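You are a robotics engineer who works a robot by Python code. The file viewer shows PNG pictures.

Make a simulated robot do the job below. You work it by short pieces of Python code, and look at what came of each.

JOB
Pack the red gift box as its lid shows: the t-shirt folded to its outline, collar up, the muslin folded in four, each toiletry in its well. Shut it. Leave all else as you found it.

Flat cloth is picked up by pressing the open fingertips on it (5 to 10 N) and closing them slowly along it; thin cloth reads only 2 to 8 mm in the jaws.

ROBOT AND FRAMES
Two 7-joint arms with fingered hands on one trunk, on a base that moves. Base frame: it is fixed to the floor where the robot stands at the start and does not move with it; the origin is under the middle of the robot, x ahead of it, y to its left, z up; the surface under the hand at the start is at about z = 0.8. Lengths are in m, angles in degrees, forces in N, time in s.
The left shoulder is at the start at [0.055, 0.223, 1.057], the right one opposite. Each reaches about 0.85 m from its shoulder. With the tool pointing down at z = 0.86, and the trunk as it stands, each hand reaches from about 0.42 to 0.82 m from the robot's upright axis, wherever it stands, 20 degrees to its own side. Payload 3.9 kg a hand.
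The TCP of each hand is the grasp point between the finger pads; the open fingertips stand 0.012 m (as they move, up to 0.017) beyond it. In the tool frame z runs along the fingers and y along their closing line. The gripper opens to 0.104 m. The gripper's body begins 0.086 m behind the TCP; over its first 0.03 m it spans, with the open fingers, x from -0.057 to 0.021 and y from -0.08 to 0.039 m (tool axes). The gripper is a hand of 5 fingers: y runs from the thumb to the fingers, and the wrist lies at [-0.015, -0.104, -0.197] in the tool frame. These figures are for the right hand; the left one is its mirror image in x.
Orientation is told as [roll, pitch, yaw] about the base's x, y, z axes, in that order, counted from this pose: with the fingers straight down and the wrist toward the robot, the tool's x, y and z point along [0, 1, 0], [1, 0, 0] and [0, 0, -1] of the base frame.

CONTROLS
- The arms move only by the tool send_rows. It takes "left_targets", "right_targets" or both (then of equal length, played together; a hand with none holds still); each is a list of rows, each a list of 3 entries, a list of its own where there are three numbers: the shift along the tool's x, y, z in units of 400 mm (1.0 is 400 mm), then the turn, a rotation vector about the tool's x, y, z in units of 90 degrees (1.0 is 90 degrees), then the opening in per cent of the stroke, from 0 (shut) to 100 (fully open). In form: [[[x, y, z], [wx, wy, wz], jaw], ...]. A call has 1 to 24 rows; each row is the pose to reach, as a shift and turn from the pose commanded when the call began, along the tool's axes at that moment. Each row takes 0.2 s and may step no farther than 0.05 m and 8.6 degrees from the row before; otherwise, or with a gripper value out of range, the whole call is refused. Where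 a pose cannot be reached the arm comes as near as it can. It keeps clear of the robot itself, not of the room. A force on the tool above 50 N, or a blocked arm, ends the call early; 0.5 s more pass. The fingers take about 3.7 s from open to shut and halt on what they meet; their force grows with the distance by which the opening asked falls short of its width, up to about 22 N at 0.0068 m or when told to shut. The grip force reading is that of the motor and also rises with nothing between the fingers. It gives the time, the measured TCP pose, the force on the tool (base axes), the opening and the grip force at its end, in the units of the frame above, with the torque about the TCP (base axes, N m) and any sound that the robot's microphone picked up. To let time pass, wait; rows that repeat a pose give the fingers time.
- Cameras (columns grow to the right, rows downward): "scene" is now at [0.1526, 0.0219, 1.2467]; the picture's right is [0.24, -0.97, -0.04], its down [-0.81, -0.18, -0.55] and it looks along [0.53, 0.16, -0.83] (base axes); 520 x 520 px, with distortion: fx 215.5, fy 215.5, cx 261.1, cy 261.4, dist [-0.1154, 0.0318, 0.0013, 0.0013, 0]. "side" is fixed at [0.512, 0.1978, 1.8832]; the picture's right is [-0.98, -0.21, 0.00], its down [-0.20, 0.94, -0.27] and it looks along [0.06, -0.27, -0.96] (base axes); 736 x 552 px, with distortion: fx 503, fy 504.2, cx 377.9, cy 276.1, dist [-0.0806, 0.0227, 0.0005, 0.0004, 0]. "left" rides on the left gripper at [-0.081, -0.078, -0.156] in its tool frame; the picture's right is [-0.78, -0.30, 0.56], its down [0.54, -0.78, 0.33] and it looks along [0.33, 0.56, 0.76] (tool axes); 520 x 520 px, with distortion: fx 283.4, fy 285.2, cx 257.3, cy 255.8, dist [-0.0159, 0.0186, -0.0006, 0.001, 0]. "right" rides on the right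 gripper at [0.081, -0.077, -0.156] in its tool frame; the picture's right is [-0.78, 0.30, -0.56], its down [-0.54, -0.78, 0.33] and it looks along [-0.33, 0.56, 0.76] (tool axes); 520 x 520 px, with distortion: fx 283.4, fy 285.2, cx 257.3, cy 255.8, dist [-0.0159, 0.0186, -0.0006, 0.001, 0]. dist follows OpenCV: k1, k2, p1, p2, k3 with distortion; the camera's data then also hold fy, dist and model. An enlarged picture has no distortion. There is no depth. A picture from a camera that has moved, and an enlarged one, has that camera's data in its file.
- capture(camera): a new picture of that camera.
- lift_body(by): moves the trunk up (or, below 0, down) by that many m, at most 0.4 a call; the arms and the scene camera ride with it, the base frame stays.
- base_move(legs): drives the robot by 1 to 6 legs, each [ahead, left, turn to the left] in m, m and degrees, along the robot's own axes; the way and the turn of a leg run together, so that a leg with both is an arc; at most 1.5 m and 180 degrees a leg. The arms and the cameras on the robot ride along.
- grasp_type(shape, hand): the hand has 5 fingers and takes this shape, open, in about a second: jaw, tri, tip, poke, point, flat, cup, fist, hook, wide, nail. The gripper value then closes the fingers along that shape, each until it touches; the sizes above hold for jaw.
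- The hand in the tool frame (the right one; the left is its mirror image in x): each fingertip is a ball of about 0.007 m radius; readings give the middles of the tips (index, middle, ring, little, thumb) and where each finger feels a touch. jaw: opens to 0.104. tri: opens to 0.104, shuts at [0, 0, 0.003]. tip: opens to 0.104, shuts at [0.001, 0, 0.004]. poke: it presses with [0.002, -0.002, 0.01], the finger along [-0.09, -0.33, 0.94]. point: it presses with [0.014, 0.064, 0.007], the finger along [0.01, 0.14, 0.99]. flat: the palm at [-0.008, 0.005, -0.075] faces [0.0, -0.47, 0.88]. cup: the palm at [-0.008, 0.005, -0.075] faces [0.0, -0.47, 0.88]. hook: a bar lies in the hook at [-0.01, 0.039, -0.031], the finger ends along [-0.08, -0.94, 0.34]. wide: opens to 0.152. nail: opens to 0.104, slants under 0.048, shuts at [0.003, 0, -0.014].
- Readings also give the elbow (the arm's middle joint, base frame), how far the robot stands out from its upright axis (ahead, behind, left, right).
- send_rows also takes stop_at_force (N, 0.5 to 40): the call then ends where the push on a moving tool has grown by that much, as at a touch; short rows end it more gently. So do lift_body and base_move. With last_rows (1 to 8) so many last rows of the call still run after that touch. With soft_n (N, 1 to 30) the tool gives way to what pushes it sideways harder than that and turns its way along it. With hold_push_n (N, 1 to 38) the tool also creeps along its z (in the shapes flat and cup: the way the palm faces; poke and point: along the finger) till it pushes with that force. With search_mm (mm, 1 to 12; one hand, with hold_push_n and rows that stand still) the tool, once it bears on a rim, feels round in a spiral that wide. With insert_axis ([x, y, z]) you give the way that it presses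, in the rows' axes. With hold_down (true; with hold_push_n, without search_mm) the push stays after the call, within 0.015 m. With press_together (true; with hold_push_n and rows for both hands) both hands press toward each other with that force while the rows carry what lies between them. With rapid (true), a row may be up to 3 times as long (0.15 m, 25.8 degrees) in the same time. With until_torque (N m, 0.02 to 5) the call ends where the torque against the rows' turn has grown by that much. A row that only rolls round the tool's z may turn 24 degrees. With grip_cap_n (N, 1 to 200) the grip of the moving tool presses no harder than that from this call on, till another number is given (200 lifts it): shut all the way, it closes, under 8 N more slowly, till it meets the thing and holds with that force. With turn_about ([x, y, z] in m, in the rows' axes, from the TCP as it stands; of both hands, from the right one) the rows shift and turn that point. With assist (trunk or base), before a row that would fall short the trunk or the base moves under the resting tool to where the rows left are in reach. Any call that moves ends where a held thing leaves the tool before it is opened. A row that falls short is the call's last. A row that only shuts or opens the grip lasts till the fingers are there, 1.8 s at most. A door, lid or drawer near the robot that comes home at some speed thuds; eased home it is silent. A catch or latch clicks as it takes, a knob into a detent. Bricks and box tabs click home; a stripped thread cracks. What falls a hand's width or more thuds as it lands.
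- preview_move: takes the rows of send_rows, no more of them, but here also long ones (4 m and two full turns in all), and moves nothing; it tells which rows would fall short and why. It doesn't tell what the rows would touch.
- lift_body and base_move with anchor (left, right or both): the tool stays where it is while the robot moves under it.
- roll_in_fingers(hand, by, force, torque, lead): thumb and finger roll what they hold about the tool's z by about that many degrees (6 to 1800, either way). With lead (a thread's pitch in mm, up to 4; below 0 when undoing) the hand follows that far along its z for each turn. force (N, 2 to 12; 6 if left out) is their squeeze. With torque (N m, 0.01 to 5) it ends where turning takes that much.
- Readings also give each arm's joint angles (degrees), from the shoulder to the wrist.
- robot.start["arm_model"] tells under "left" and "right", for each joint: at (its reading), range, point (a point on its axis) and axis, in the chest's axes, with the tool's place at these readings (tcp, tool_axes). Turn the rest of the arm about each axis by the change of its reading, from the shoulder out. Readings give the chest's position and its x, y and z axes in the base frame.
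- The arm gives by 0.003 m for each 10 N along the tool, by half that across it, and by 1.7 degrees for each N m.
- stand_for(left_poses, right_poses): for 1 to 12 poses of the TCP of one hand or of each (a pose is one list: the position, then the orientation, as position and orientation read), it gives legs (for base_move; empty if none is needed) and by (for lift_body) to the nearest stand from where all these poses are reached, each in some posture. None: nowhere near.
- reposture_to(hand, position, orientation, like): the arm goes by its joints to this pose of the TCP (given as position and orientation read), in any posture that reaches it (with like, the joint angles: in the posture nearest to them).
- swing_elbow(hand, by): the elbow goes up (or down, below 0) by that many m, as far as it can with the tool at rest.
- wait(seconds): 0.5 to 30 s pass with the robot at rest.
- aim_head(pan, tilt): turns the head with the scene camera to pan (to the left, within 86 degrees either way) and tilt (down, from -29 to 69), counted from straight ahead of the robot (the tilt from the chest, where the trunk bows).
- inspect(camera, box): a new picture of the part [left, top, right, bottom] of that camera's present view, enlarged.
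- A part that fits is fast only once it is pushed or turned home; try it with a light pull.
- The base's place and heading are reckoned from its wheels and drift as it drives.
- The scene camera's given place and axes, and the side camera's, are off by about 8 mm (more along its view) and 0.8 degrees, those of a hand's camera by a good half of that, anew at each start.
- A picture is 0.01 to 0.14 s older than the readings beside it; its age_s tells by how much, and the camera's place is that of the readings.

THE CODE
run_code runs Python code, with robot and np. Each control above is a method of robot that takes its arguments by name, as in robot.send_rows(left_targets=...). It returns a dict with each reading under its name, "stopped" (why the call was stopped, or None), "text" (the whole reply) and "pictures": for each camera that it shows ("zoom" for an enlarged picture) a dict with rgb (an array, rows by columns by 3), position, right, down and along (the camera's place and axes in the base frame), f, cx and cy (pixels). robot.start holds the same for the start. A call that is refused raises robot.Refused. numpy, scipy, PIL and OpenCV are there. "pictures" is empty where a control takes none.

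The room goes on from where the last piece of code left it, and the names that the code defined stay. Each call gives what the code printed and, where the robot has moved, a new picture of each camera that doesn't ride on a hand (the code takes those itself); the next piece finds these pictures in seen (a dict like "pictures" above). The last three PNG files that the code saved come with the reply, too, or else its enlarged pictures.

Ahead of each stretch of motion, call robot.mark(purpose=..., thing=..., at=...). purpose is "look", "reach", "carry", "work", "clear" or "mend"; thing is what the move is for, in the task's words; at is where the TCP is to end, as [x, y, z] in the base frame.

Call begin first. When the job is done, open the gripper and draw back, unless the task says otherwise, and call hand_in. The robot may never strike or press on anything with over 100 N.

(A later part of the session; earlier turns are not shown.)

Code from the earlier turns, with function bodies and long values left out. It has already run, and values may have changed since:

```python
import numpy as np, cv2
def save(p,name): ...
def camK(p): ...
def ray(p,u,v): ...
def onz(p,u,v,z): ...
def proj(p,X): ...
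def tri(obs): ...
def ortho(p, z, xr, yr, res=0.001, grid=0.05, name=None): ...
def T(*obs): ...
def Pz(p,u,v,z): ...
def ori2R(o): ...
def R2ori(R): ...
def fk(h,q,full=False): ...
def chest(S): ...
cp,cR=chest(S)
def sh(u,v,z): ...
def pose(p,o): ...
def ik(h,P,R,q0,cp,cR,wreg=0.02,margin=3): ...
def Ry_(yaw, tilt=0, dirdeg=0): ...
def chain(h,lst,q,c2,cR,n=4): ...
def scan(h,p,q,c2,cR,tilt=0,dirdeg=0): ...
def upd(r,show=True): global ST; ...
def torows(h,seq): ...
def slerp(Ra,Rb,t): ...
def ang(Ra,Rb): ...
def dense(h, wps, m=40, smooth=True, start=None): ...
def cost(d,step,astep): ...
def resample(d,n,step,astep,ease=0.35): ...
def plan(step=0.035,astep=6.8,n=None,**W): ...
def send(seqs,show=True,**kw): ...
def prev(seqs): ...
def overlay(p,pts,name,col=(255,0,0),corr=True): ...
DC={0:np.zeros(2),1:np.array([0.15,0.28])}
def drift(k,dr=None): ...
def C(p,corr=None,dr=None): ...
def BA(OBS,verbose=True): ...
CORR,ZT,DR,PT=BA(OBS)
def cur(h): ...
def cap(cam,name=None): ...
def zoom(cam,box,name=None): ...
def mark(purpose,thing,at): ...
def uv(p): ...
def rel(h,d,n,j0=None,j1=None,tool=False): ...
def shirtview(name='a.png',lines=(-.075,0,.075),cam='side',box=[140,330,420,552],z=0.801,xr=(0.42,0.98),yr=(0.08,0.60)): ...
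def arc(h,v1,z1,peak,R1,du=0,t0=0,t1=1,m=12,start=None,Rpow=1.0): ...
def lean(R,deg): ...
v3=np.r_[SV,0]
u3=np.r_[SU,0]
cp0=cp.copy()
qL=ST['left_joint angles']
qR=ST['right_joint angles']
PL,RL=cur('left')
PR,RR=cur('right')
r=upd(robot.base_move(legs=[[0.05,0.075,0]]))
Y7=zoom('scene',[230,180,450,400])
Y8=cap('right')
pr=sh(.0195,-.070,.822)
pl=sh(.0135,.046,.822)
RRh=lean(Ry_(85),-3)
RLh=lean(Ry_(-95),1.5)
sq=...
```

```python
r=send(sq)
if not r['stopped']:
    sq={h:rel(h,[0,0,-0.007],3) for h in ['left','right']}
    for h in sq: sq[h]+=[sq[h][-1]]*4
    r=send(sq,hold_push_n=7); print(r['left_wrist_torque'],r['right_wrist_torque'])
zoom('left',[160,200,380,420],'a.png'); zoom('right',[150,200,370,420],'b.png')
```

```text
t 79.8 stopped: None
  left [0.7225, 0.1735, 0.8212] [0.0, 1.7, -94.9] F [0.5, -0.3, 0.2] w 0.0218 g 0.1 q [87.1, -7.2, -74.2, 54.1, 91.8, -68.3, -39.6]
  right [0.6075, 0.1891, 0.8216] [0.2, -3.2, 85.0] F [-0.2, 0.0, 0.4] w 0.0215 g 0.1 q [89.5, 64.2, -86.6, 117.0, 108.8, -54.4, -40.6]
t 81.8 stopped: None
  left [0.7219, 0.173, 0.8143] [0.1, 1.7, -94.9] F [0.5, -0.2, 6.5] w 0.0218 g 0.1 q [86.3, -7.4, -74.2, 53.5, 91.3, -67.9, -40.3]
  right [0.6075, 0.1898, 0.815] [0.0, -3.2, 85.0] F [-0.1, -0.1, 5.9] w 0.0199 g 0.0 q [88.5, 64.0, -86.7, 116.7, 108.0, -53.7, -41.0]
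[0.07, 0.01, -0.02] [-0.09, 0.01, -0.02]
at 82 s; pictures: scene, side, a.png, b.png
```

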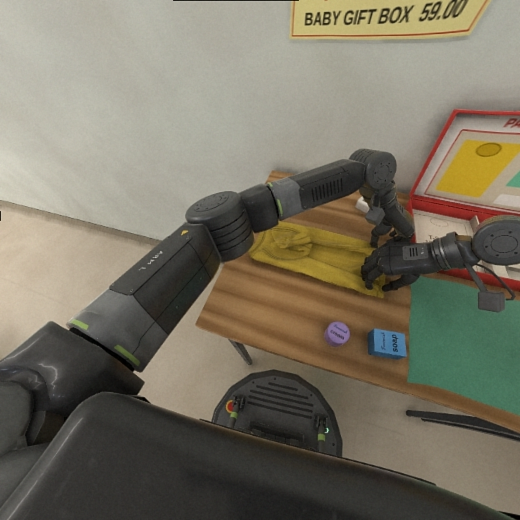

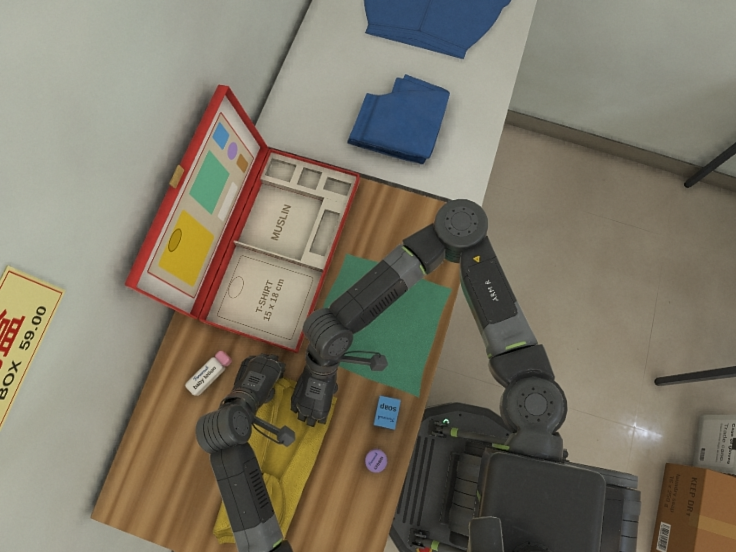

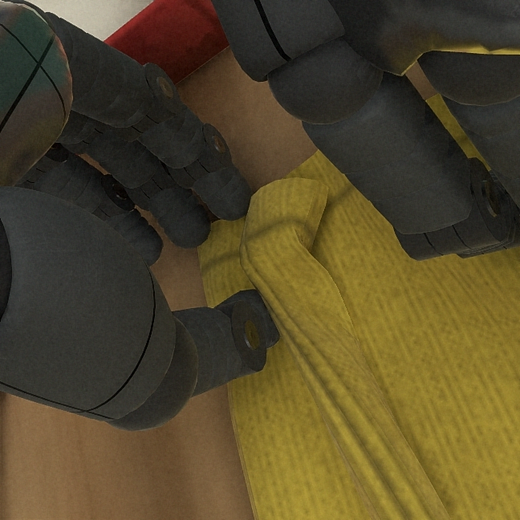

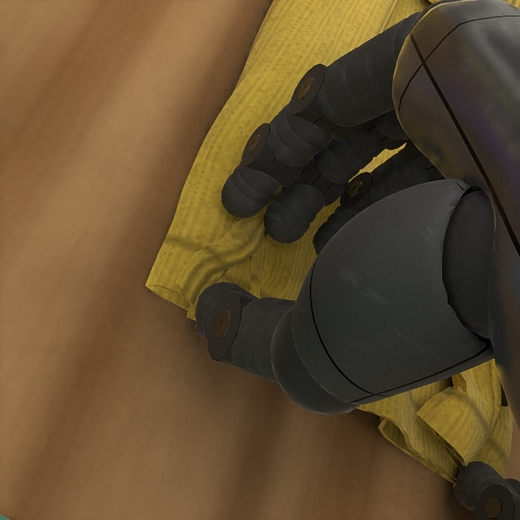

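```python
mark('work','t-shirt',cur('left')[0])
sq={}
for h,dg,j0,sft in [('left',2.5,20,-0.005),('right',2.0,20,0.005)]:
    P,R=cur(h); Rn=lean(R,dg)
    sq[h]=[(P,Rn,j0)]*2+[(P+R@np.array([0,sft*k/7,0]),Rn,j0*(1-k/7)) for k in range(1,8)]
    sq[h]+=[sq[h][-1]]*3
r=send(sq,hold_push_n=8)
zoom('left',[160,200,380,420],'a.png'); zoom('right',[150,200,370,420],'b.png')
print(uv(cur('left')[0]),uv(cur('right')[0]))
shirtview('c.png',lines=(-.077,-.005,.069),z=0.804,cam='scene',box=[230,180,450,340])
```

```text
t 85.4 stopped: None
  left [0.7218, 0.1764, 0.8131] [0.1, 3.6, -95.0] F [-0.2, -0.9, 8.0] w 0.0062 g 22.3 q [86.9, -7.9, -74.8, 52.9, 90.8, -69.1, -39.9]
  right [0.6079, 0.1944, 0.8132] [0.0, -1.2, 84.9] F [-0.5, -1.8, 7.5] w 0.0062 g 21.4 q [89.2, 62.2, -87.1, 116.8, 105.4, -54.7, -37.7]
[0.017  0.0452] [ 0.0246 -0.0699]
at 86 s; pictures: scene, side, a.png, b.png, c.png
```

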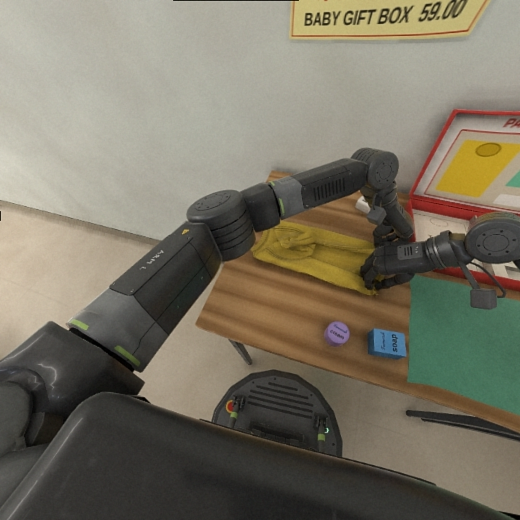

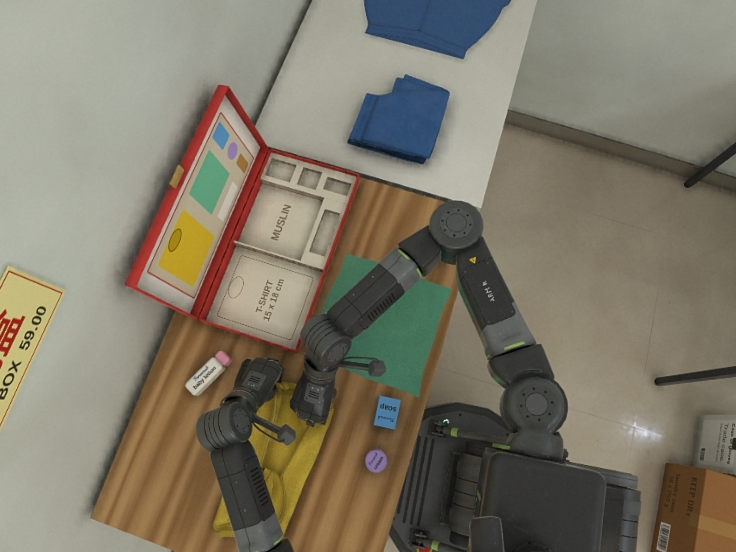

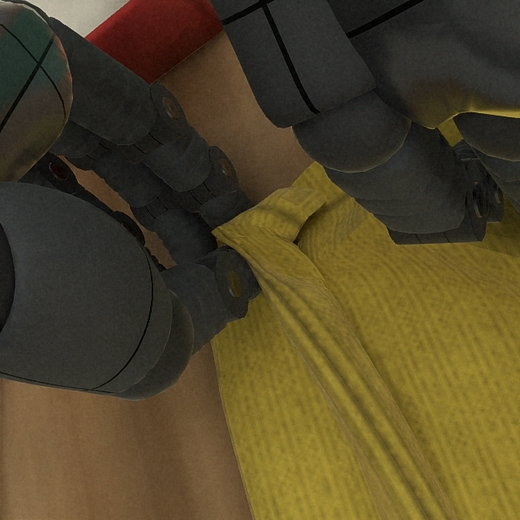

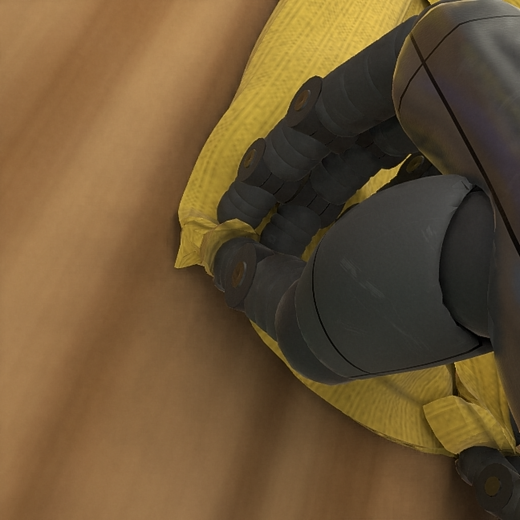

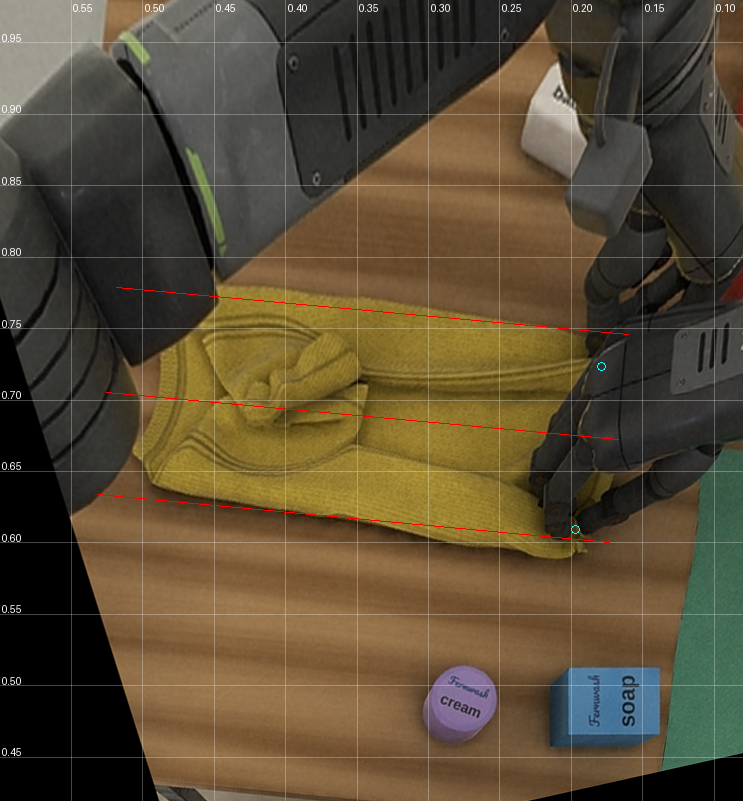

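```python
def arcP(h,P1,peak,R1,m=20,Rpow=1.0):
    P,R=cur(h); P1=np.array(P1,float); out=[]
    for k in range(1,m+1):
        t=k/m; s=0.5*(1-np.cos(np.pi*t))/2+0.5*t
        out.append((P+(P1-P)*s+[0,0,peak*np.sin(np.pi*t)],slerp(R,R1,t**Rpow),0))
    return out
full={'left':arcP('left',sh(.304,.057,.832),0.112,Ry_(-95,33,85),24),'right':arcP('right',sh(.298,-.058,.832),0.108,Ry_(85,30,85),24)}
pv=prev(full)
if 'every row' in pv['text']:
    mark('work','t-shirt',full['left'][-1][0])
    r=send({h:s[:12] for h,s in full.items()})
    a=cap('left','a.png'); b=cap('right','b.png'); shirtview('c.png',lines=(-.077,-.005,.069),z=0.804)
```

```text
every row is in reach
left fingertips at the last pose, as now bent (base frame): [[0.755, 0.453, 0.832], [0.771, 0.453, 0.832], [0.787, 0.457, 0.833], [0.804, 0.461, 0.845], [0.761, 0.467, 0.827]]
right fingertips at the last pose, as now bent (base frame): [[0.639, 0.475, 0.82], [0.656, 0.472, 0.821], [0.673, 0.469, 0.825], [0.688, 0.476, 0.835], [0.643, 0.462, 0.829]]
t 88.6 stopped: None
  left [0.7417, 0.3206, 0.9321] [-0.2, -14.1, -94.9] F [0.1, -0.2, 0.0] w 0.0059 g 21.9 q [88.4, 19.7, -63.4, 73.7, 109.4, -72.0, -46.0]
  right [0.6262, 0.331, 0.9266] [0.0, 14.7, 85.1] F [-0.2, -0.3, 0.3] w 0.0062 g 22.0 q [108.7, 28.9, -85.9, 104.6, 103.6, -74.1, -8.7]
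at 89 s; pictures: scene, side, a.png, b.png, c.png
```

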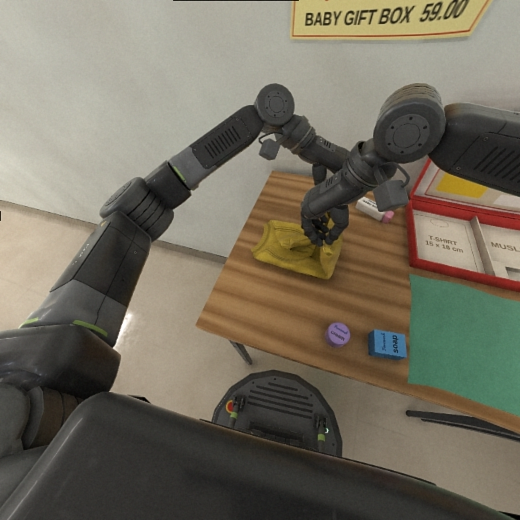

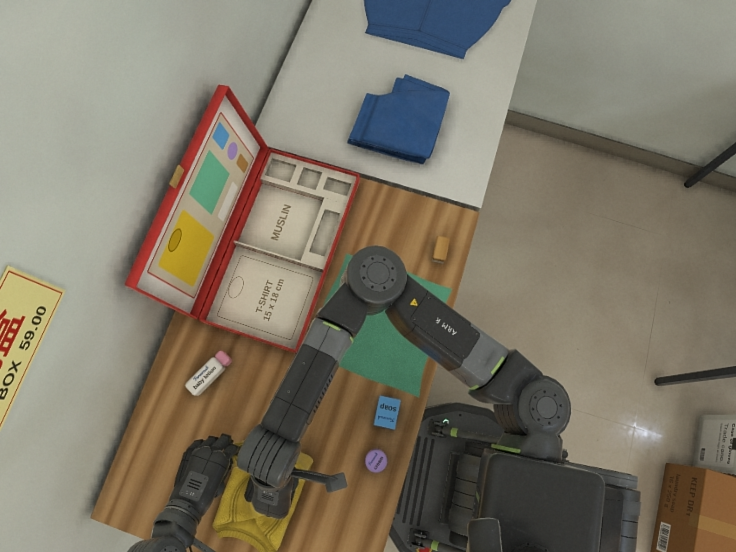

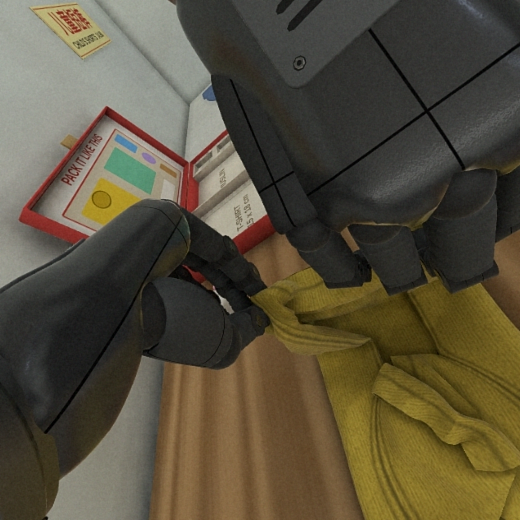

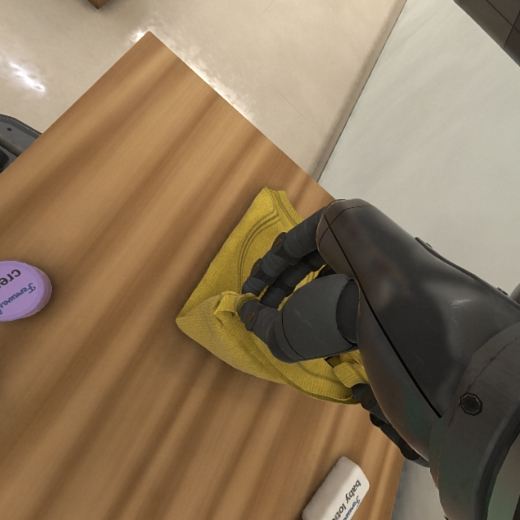

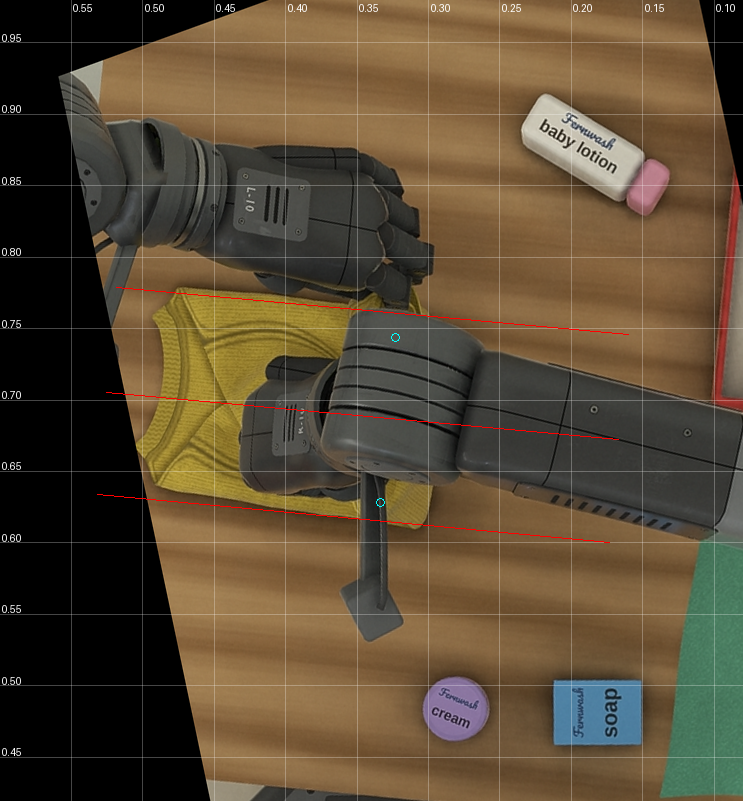

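```python
r=send({h:s[12:] for h,s in full.items()})
a=cap('left','a.png'); b=cap('right','b.png'); shirtview('c.png',lines=(-.077,-.005,.069),z=0.806,cam='scene',box=[220,180,400,330])
```

```text
t 92.2 stopped: None
  left [0.7607, 0.4605, 0.8312] [0.1, -33.2, -94.8] F [-0.1, -0.4, 0.0] w 0.0059 g 21.8 q [68.0, 32.9, -51.0, 64.4, 125.9, -77.1, -79.1]
  right [0.6452, 0.4659, 0.832] [0.1, 29.8, 85.2] F [-0.5, -0.4, 0.4] w 0.0062 g 21.4 q [101.3, -4.5, -93.0, 73.8, 93.8, -80.3, -6.8]
at 92 s; pictures: scene, side, a.png, b.png, c.png
```

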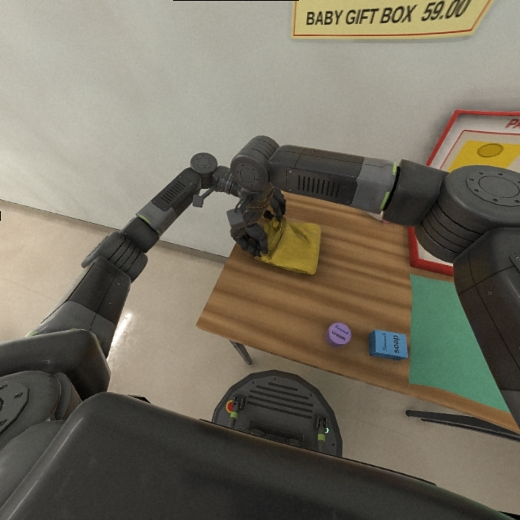

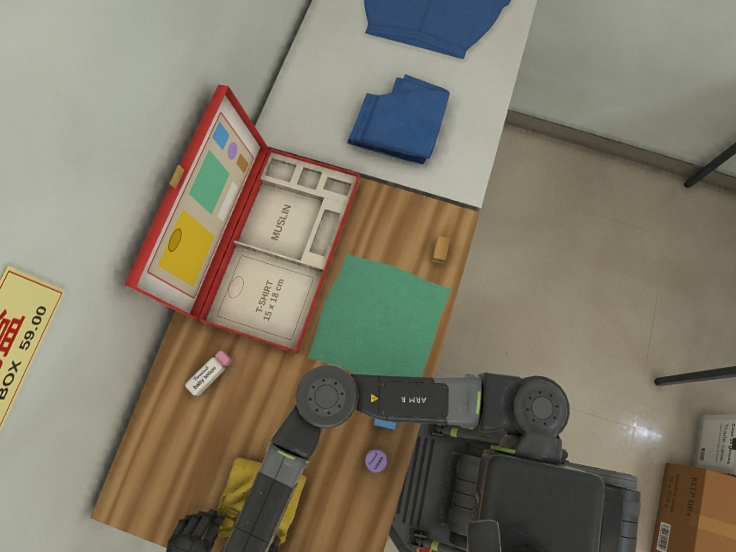

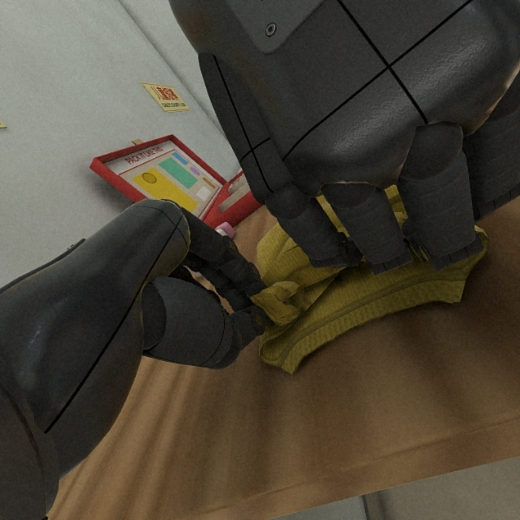

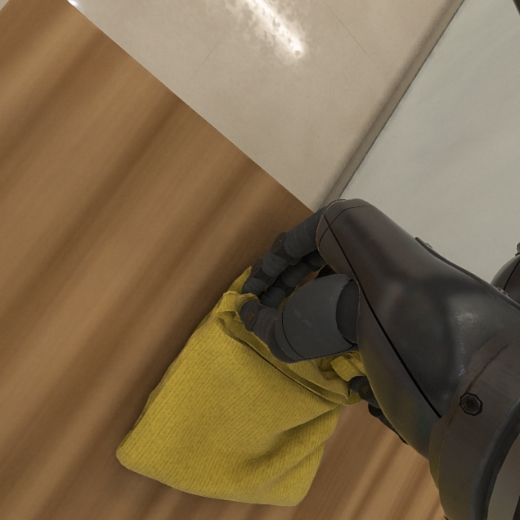

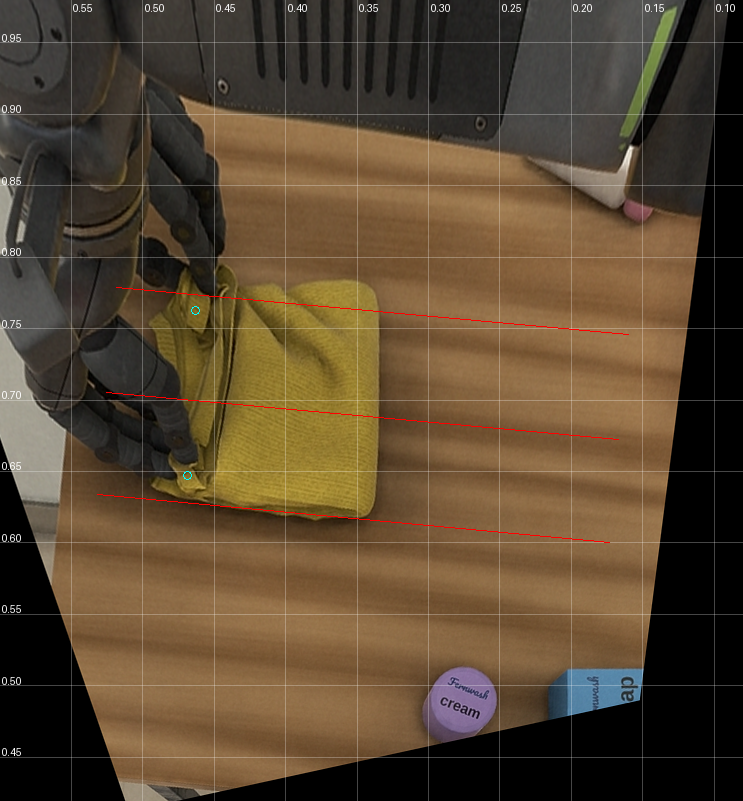

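```python
zoom('right',[100,250,380,520],'a.png'); zoom('scene',[235,200,335,290],'b.png'); shirtview('c.png',lines=(-.077,-.005,.069),z=0.808)
```

```text
at 92 s; pictures: a.png, b.png, c.png
```

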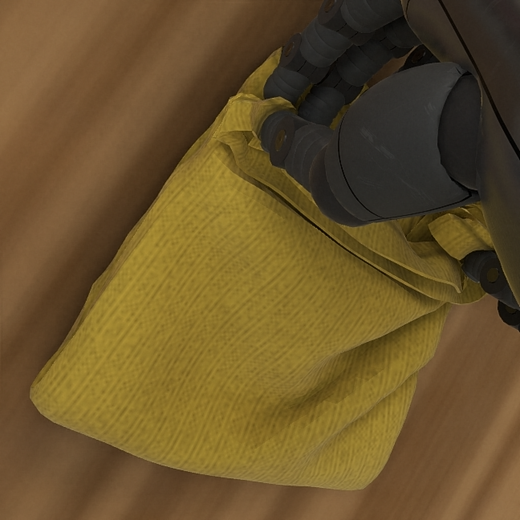

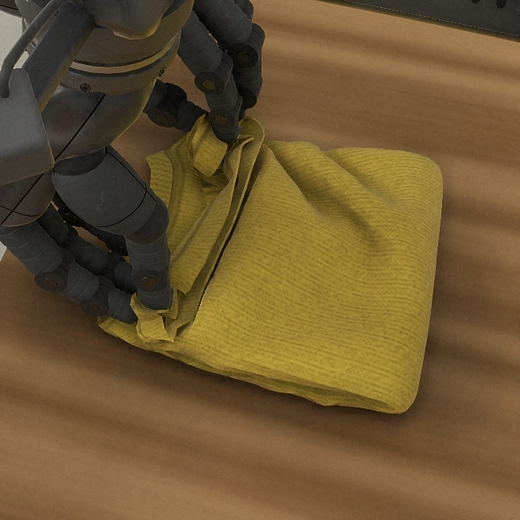

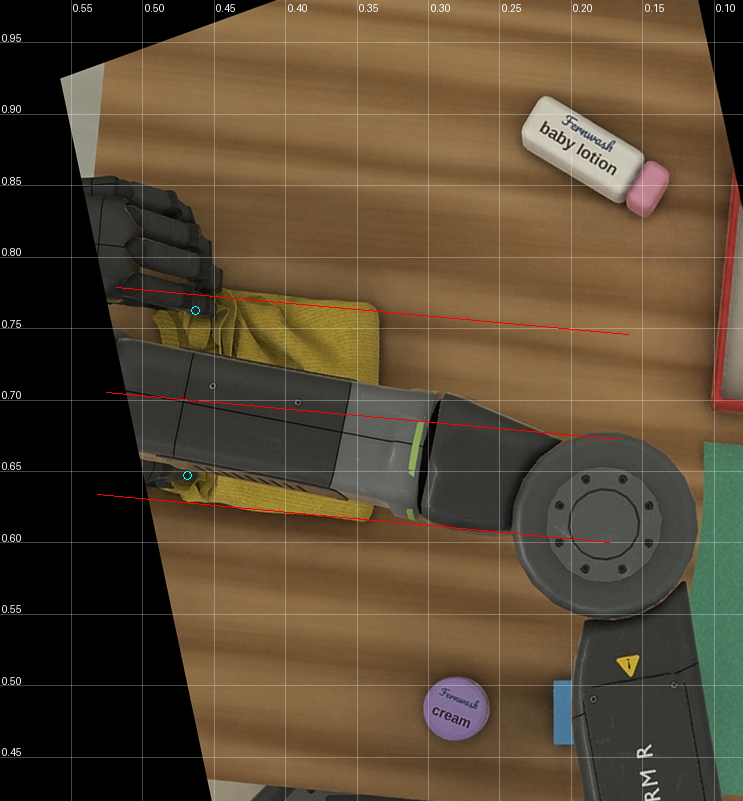

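```python
PL,RL=cur('left'); PR,RR=cur('right')
mark('clear','t-shirt',PL+[0,0.02,.06])
sq={'left':[(PL+[0,0,.001],RL,14)]*2,'right':[(PR+[0,0,.001],RR,14)]*2}
for h,(P,R) in (('left',(PL,RL)),('right',(PR,RR))):
    sq[h]+=[(P+u3*a+[0,0,b],R,14) for a,b in [(.007,.001),(.015,.002),(.023,.004),(.03,.012),(.032,.028),(.03,.045)]]
r=send(sq)
a=cap('left','a.png'); zoom('right',[60,230,380,520],'b.png'); zoom('scene',[235,200,335,290],'c.png')
```

```text
t 94.5 stopped: None
  left [0.7635, 0.4907, 0.8756] [0.1, -33.2, -94.8] F [0.3, -0.3, -0.4] w 0.0144 g 0.1 q [72.1, 36.0, -50.3, 64.5, 128.1, -81.0, -76.3]
  right [0.6476, 0.4963, 0.8773] [0.1, 29.8, 85.2] F [-0.3, -0.5, 0.2] w 0.0152 g 0.1 q [104.6, -10.4, -88.9, 65.7, 95.9, -85.1, -8.7]
at 94 s; pictures: scene, side, a.png, b.png, c.png
```

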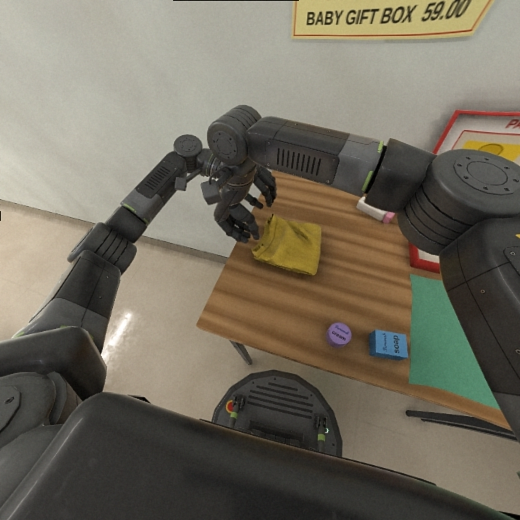

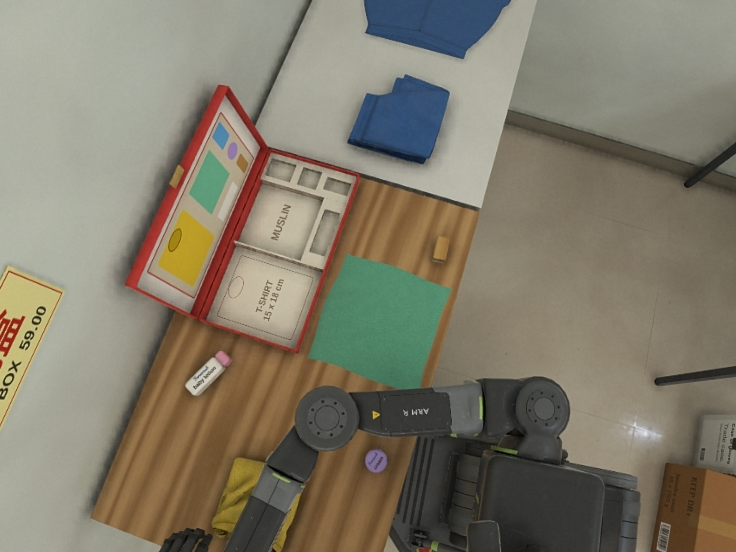

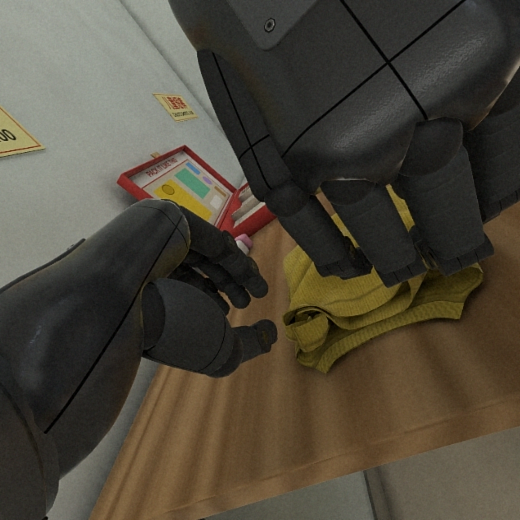

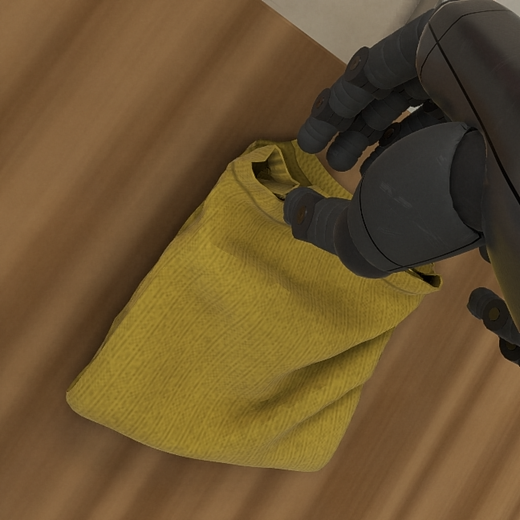

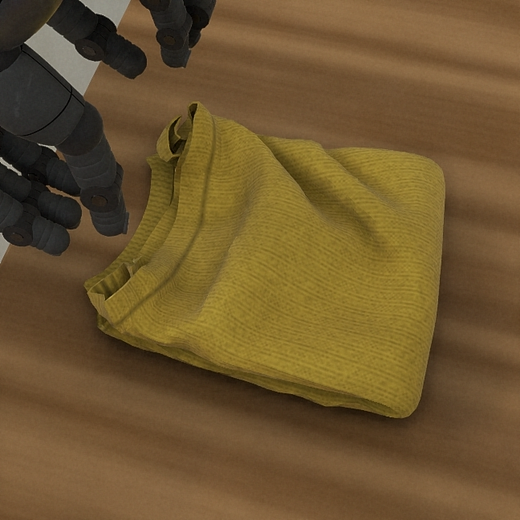

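```python
ps=zoom('side',[200,430,330,552],'a.png'); pc=zoom('scene',[235,200,335,290]); pr_=zoom('right',[60,230,380,520])
print(T((pc,404,417),(pr_,67,398)),T((pc,441,166),(pr_,318,471)))
for yl,yr in [(-118,-52),(-112,-45)]:
    pl=np.array([0.748,0.356,0.835]); pr=np.array([0.635,0.357,0.835])
    sq=plan(step=0.03,left=[(pl+[0,.02,.05],Ry_(yl),26),(pl,Ry_(yl),26)],right=[(np.array([0.61,0.39,0.89]),Ry_(15),26),(pr+[0,0,.04],Ry_(yr),26),(pr,Ry_(yr),26)])
    print(len(sq['left'])); pv=prev(sq)
```

```text
(array([0.6139, 0.342 , 0.8162]), [0.0027, 0.0027]) (array([0.7616, 0.339 , 0.8243]), [0.0015, 0.0015])
23
every row is in reach
left fingertips at the last pose, as now bent (base frame): [[0.733, 0.343, 0.831], [0.748, 0.334, 0.831], [0.762, 0.327, 0.835], [0.774, 0.318, 0.847], [0.753, 0.367, 0.832]]
right fingertips at the last pose, as now bent (base frame): [[0.646, 0.346, 0.831], [0.633, 0.335, 0.831], [0.62, 0.325, 0.835], [0.609, 0.314, 0.847], [0.623, 0.365, 0.832]]
22
every row is in reach
left fingertips at the last pose, as now bent (base frame): [[0.734, 0.342, 0.831], [0.75, 0.335, 0.831], [0.764, 0.329, 0.835], [0.778, 0.321, 0.847], [0.751, 0.367, 0.832]]
right fingertips at the last pose, as now bent (base frame): [[0.647, 0.348, 0.831], [0.635, 0.335, 0.831], [0.623, 0.323, 0.835], [0.614, 0.311, 0.847], [0.622, 0.364, 0.832]]
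at 94 s; pictures: scene, side, a.png
```

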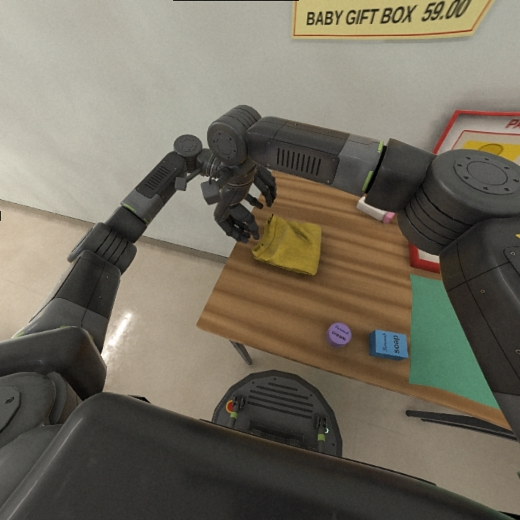

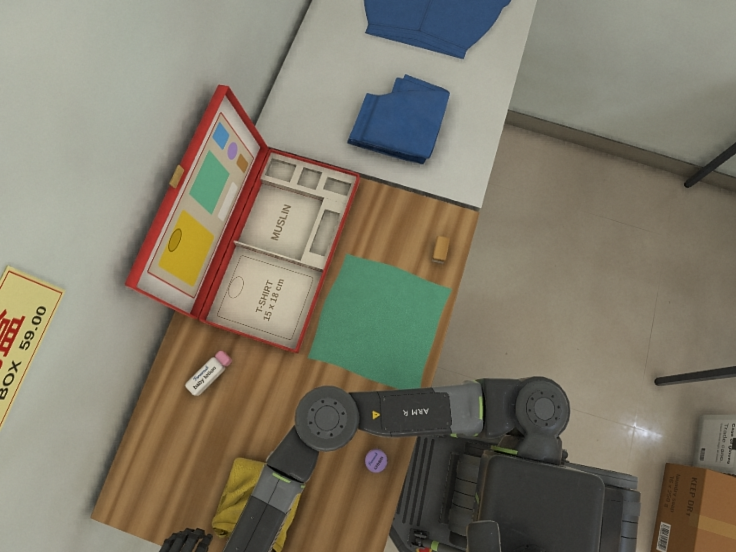

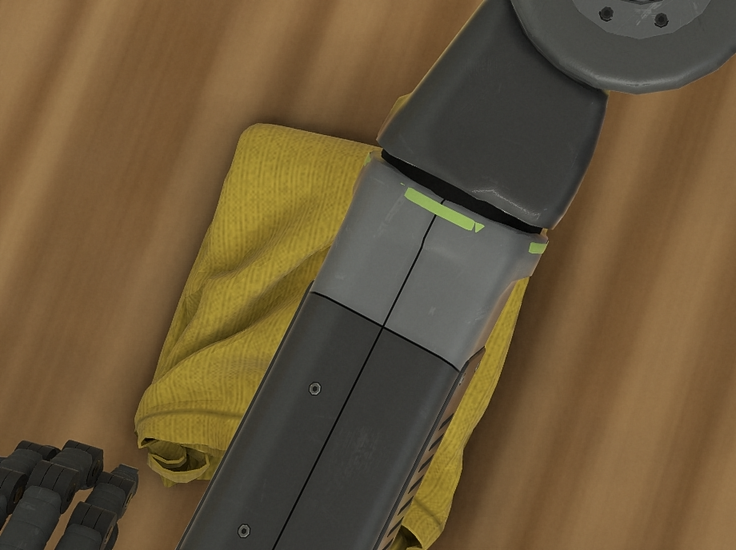

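```python
pl=np.array([0.746,0.354,0.85]); pr=np.array([0.634,0.357,0.85]); RLc=lean(Ry_(-122),1); RRc=lean(Ry_(-50),1)
sq=plan(step=0.03,left=[(pl+[0.01,.02,.04],RLc,26),(pl,RLc,26)],right=[(np.array([0.615,0.385,0.885]),Ry_(15),26),(pr+[0,0,.015],RRc,26),(pr,RRc,26)])
pv=prev(sq)
if 'every row' in pv['text']:
    mark('reach','t-shirt',pl)
    r=send(sq)
    a=cap('left','a.png'); b=cap('right','b.png'); shirtview('c.png',lines=(),z=0.81)
```

```text
every row is in reach
left fingertips at the last pose, as now bent (base frame): [[0.731, 0.342, 0.846], [0.744, 0.332, 0.846], [0.758, 0.324, 0.85], [0.769, 0.314, 0.862], [0.752, 0.364, 0.848]]
right fingertips at the last pose, as now bent (base frame): [[0.645, 0.347, 0.846], [0.633, 0.335, 0.846], [0.62, 0.324, 0.85], [0.61, 0.313, 0.862], [0.622, 0.365, 0.847]]
t 99.2 stopped: None
  left [0.7432, 0.3503, 0.8505] [0.0, 1.1, -122.2] F [0.1, 0.2, 0.1] w 0.0254 g 0.1 q [89.0, 9.8, -69.6, 56.1, 106.3, -91.6, -76.0]
  right [0.632, 0.3528, 0.8499] [-0.1, 0.9, -50.0] F [-0.5, -0.2, 0.2] w 0.0265 g 0.0 q [113.3, 3.8, -104.8, 104.9, 81.7, -104.3, 148.3]
at 99 s; pictures: scene, side, a.png, b.png, c.png
```

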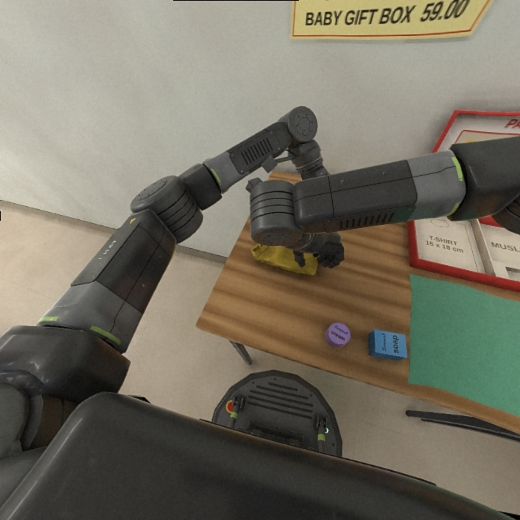

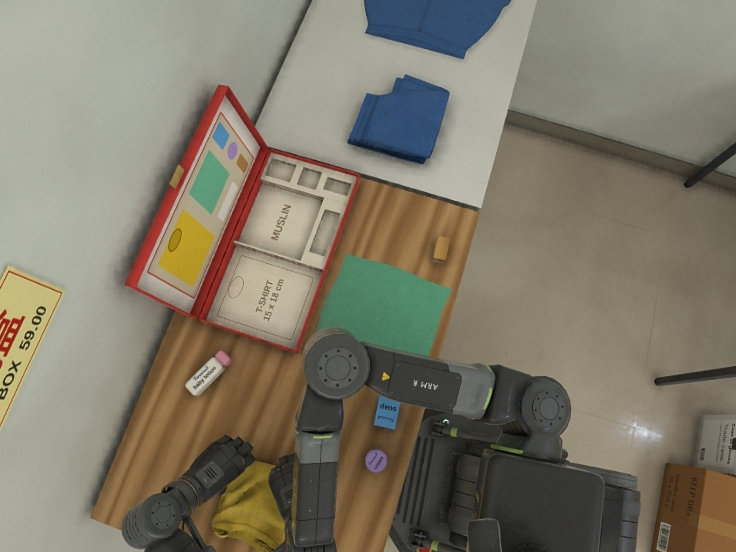

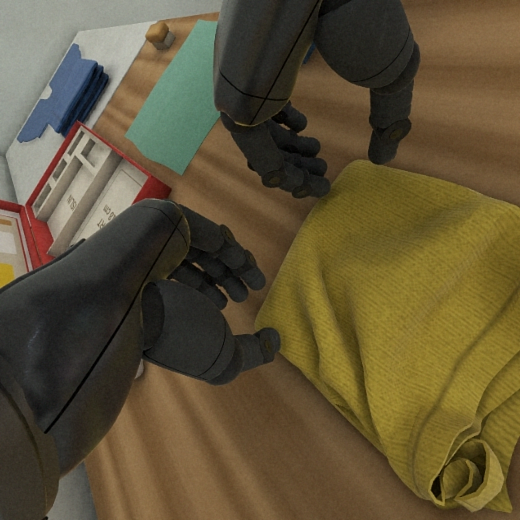

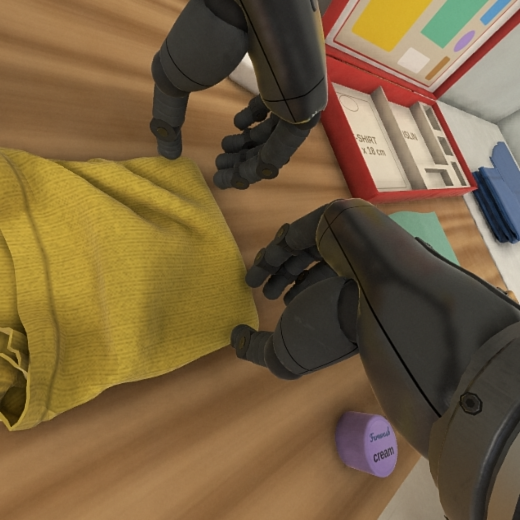

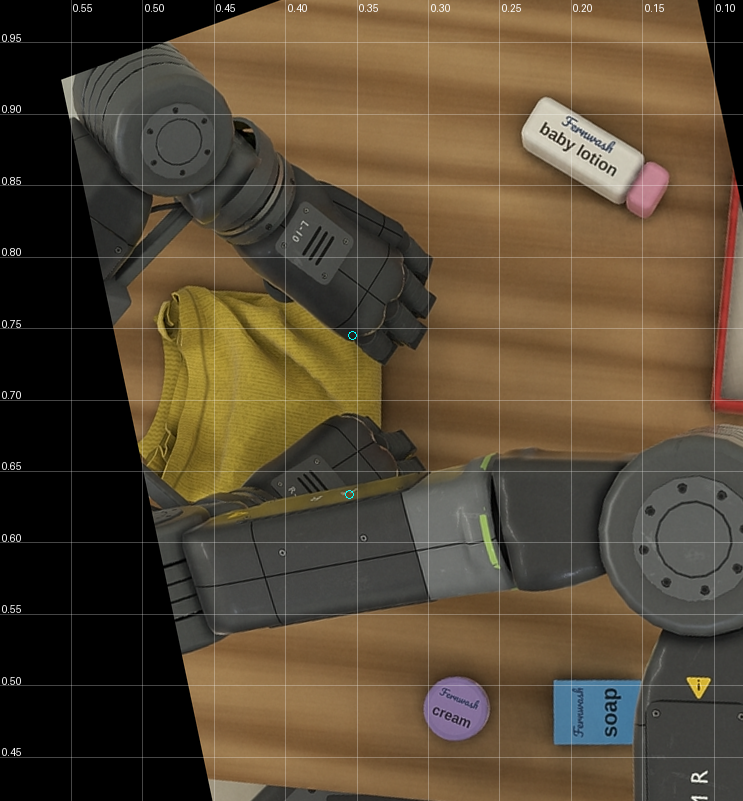

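```python
sq={h:rel(h,[0,-0.005,-0.026],5) for h in ['left','right']}
r=send(sq)
sq={h:rel(h,[0,0,-0.004],2) for h in ['left','right']}
for h in sq: sq[h]+=[sq[h][-1]]*4
r=send(sq,hold_push_n=8); print(r['left_wrist_torque'],r['right_wrist_torque'])
zoom('left',[190,150,420,380],'a.png'); zoom('right',[120,150,350,380],'b.png')
```

```text
t 100.7 stopped: None
  left [0.7438, 0.3453, 0.8247] [0.0, 1.1, -122.2] F [0.0, -0.2, 0.3] w 0.0254 g 0.1 q [86.7, 8.9, -70.1, 54.7, 104.8, -89.9, -77.8]
  right [0.6318, 0.3484, 0.8247] [-0.1, 0.8, -49.9] F [-0.5, -0.1, 0.4] w 0.0265 g 0.1 q [111.4, 3.7, -107.8, 105.3, 79.4, -102.0, 149.6]
t 102.6 stopped: None
  left [0.7428, 0.3443, 0.8151] [0.1, 1.1, -122.2] F [-0.2, -0.5, 5.8] w 0.0242 g 1.9 q [85.8, 8.6, -70.2, 54.3, 104.2, -89.2, -78.5]
  right [0.6322, 0.3483, 0.8177] [0.1, 0.5, -50.0] F [-0.5, -0.2, 7.5] w 0.0265 g 0.1 q [110.5, 3.5, -108.5, 105.0, 78.4, -101.7, 150.0]
[0.08, 0.02, -0.01] [-0.01, -0.12, 0.01]
at 103 s; pictures: scene, side, a.png, b.png
```

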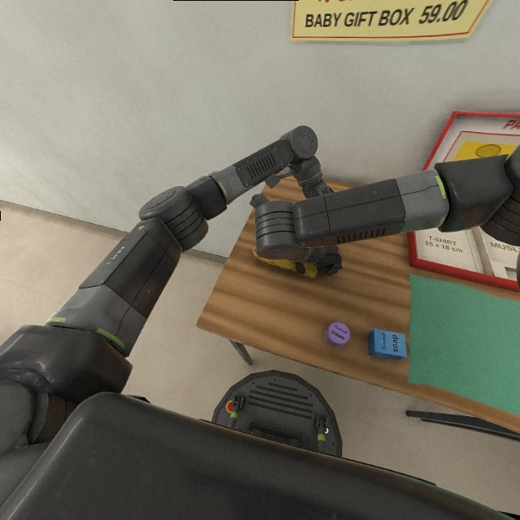

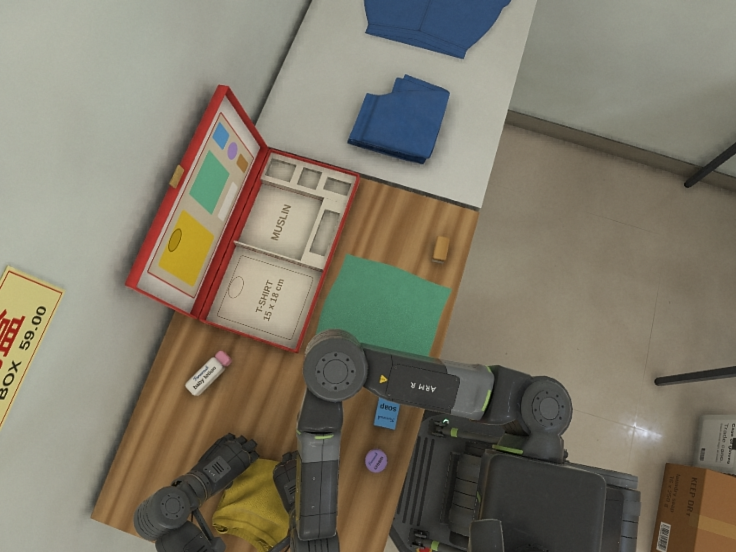

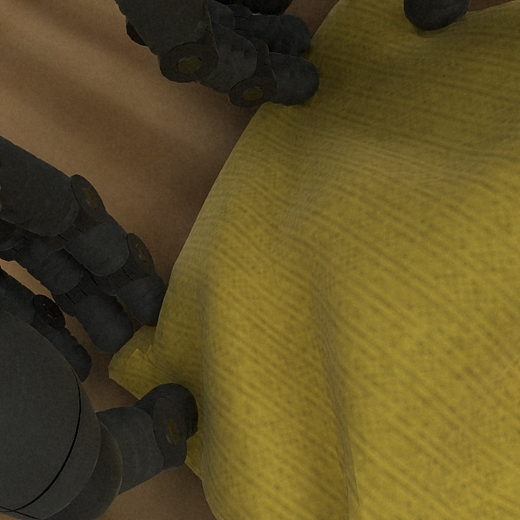

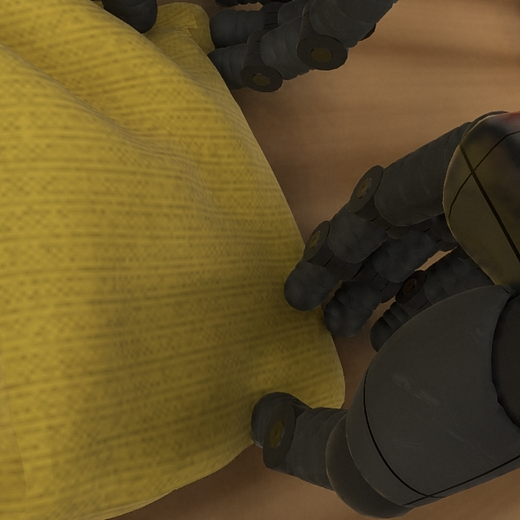

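```python
mark('work','t-shirt',cur('left')[0])
sq={}
for h,dg,j0,sft in [('left',5,26,-0.002),('right',-2.5,26,0.0)]:
    P,R=cur(h); Rn=lean(R,dg)
    sq[h]=[(P,Rn,j0)]*3+[(P+R@np.array([0,sft*k/8,0]),Rn,j0*(1-k/8)) for k in range(1,9)]
    sq[h]+=[sq[h][-1]]*3
r=send(sq,hold_push_n=8)
zoom('left',[190,150,420,380],'a.png'); zoom('right',[120,150,350,380],'b.png')
```

```text
t 107.0 stopped: None
  left [0.7435, 0.3442, 0.8142] [0.2, 5.9, -122.3] F [-1.9, -1.9, 8.1] w 0.009 g 21.7 q [86.8, 8.2, -72.1, 56.2, 101.2, -88.9, -76.1]
  right [0.6332, 0.3467, 0.8166] [0.3, -2.2, -50.1] F [0.9, -2.5, 9.4] w 0.0059 g 22.3 q [110.5, 2.0, -109.5, 104.7, 77.5, -103.2, 151.3]
at 107 s; pictures: scene, side, a.png, b.png
```

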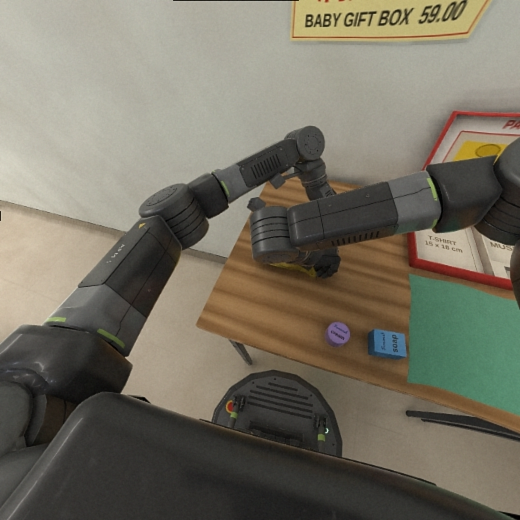

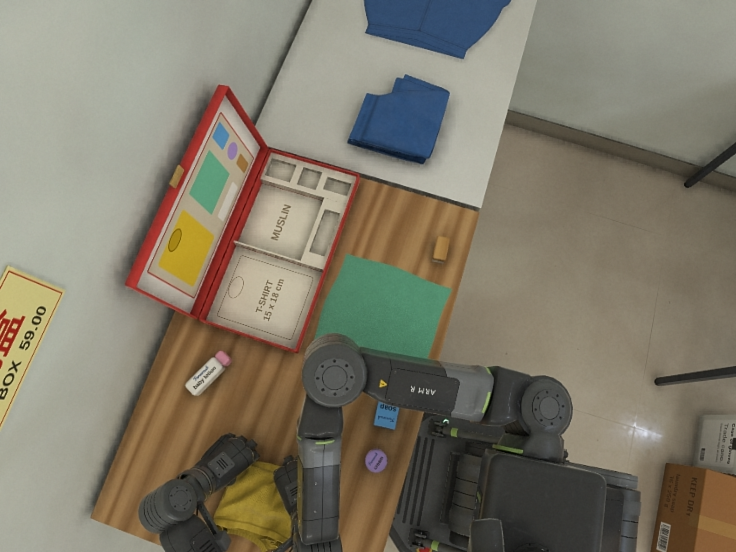

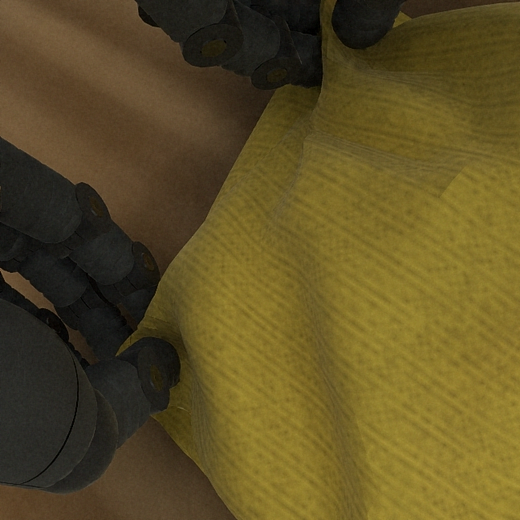

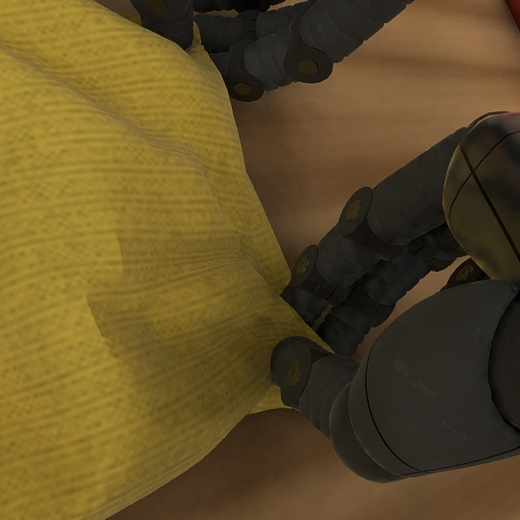

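```python
PL,RL=cur('left'); PR,RR=cur('right'); RLc=Ry_(-122); RRc=Ry_(-50)
mark('carry','t-shirt',[0.725,0.05,0.845])
sq=plan(step=0.012,left=[(PL+[0,.012,.07],RLc,0)],right=[(PR+[0,.012,.068],RRc,0)])
r=send(sq)
a=cap('left','a.png'); b=cap('right','b.png'); zoom('scene',[235,190,365,300],'c.png')
```

```text
t 108.7 stopped: None
  left [0.7443, 0.3593, 0.8806] [0.0, -0.1, -121.7] F [-0.5, 0.0, -0.2] w 0.0051 g 22.0 q [90.5, 10.6, -66.4, 56.0, 106.9, -94.8, -74.7]
  right [0.6325, 0.36, 0.8812] [-0.1, 0.4, -50.0] F [0.5, -0.1, 0.0] w 0.0039 g 21.8 q [119.2, 2.3, -105.0, 103.3, 87.1, -103.2, 146.7]
at 110 s; pictures: scene, side, a.png, b.png, c.png
```

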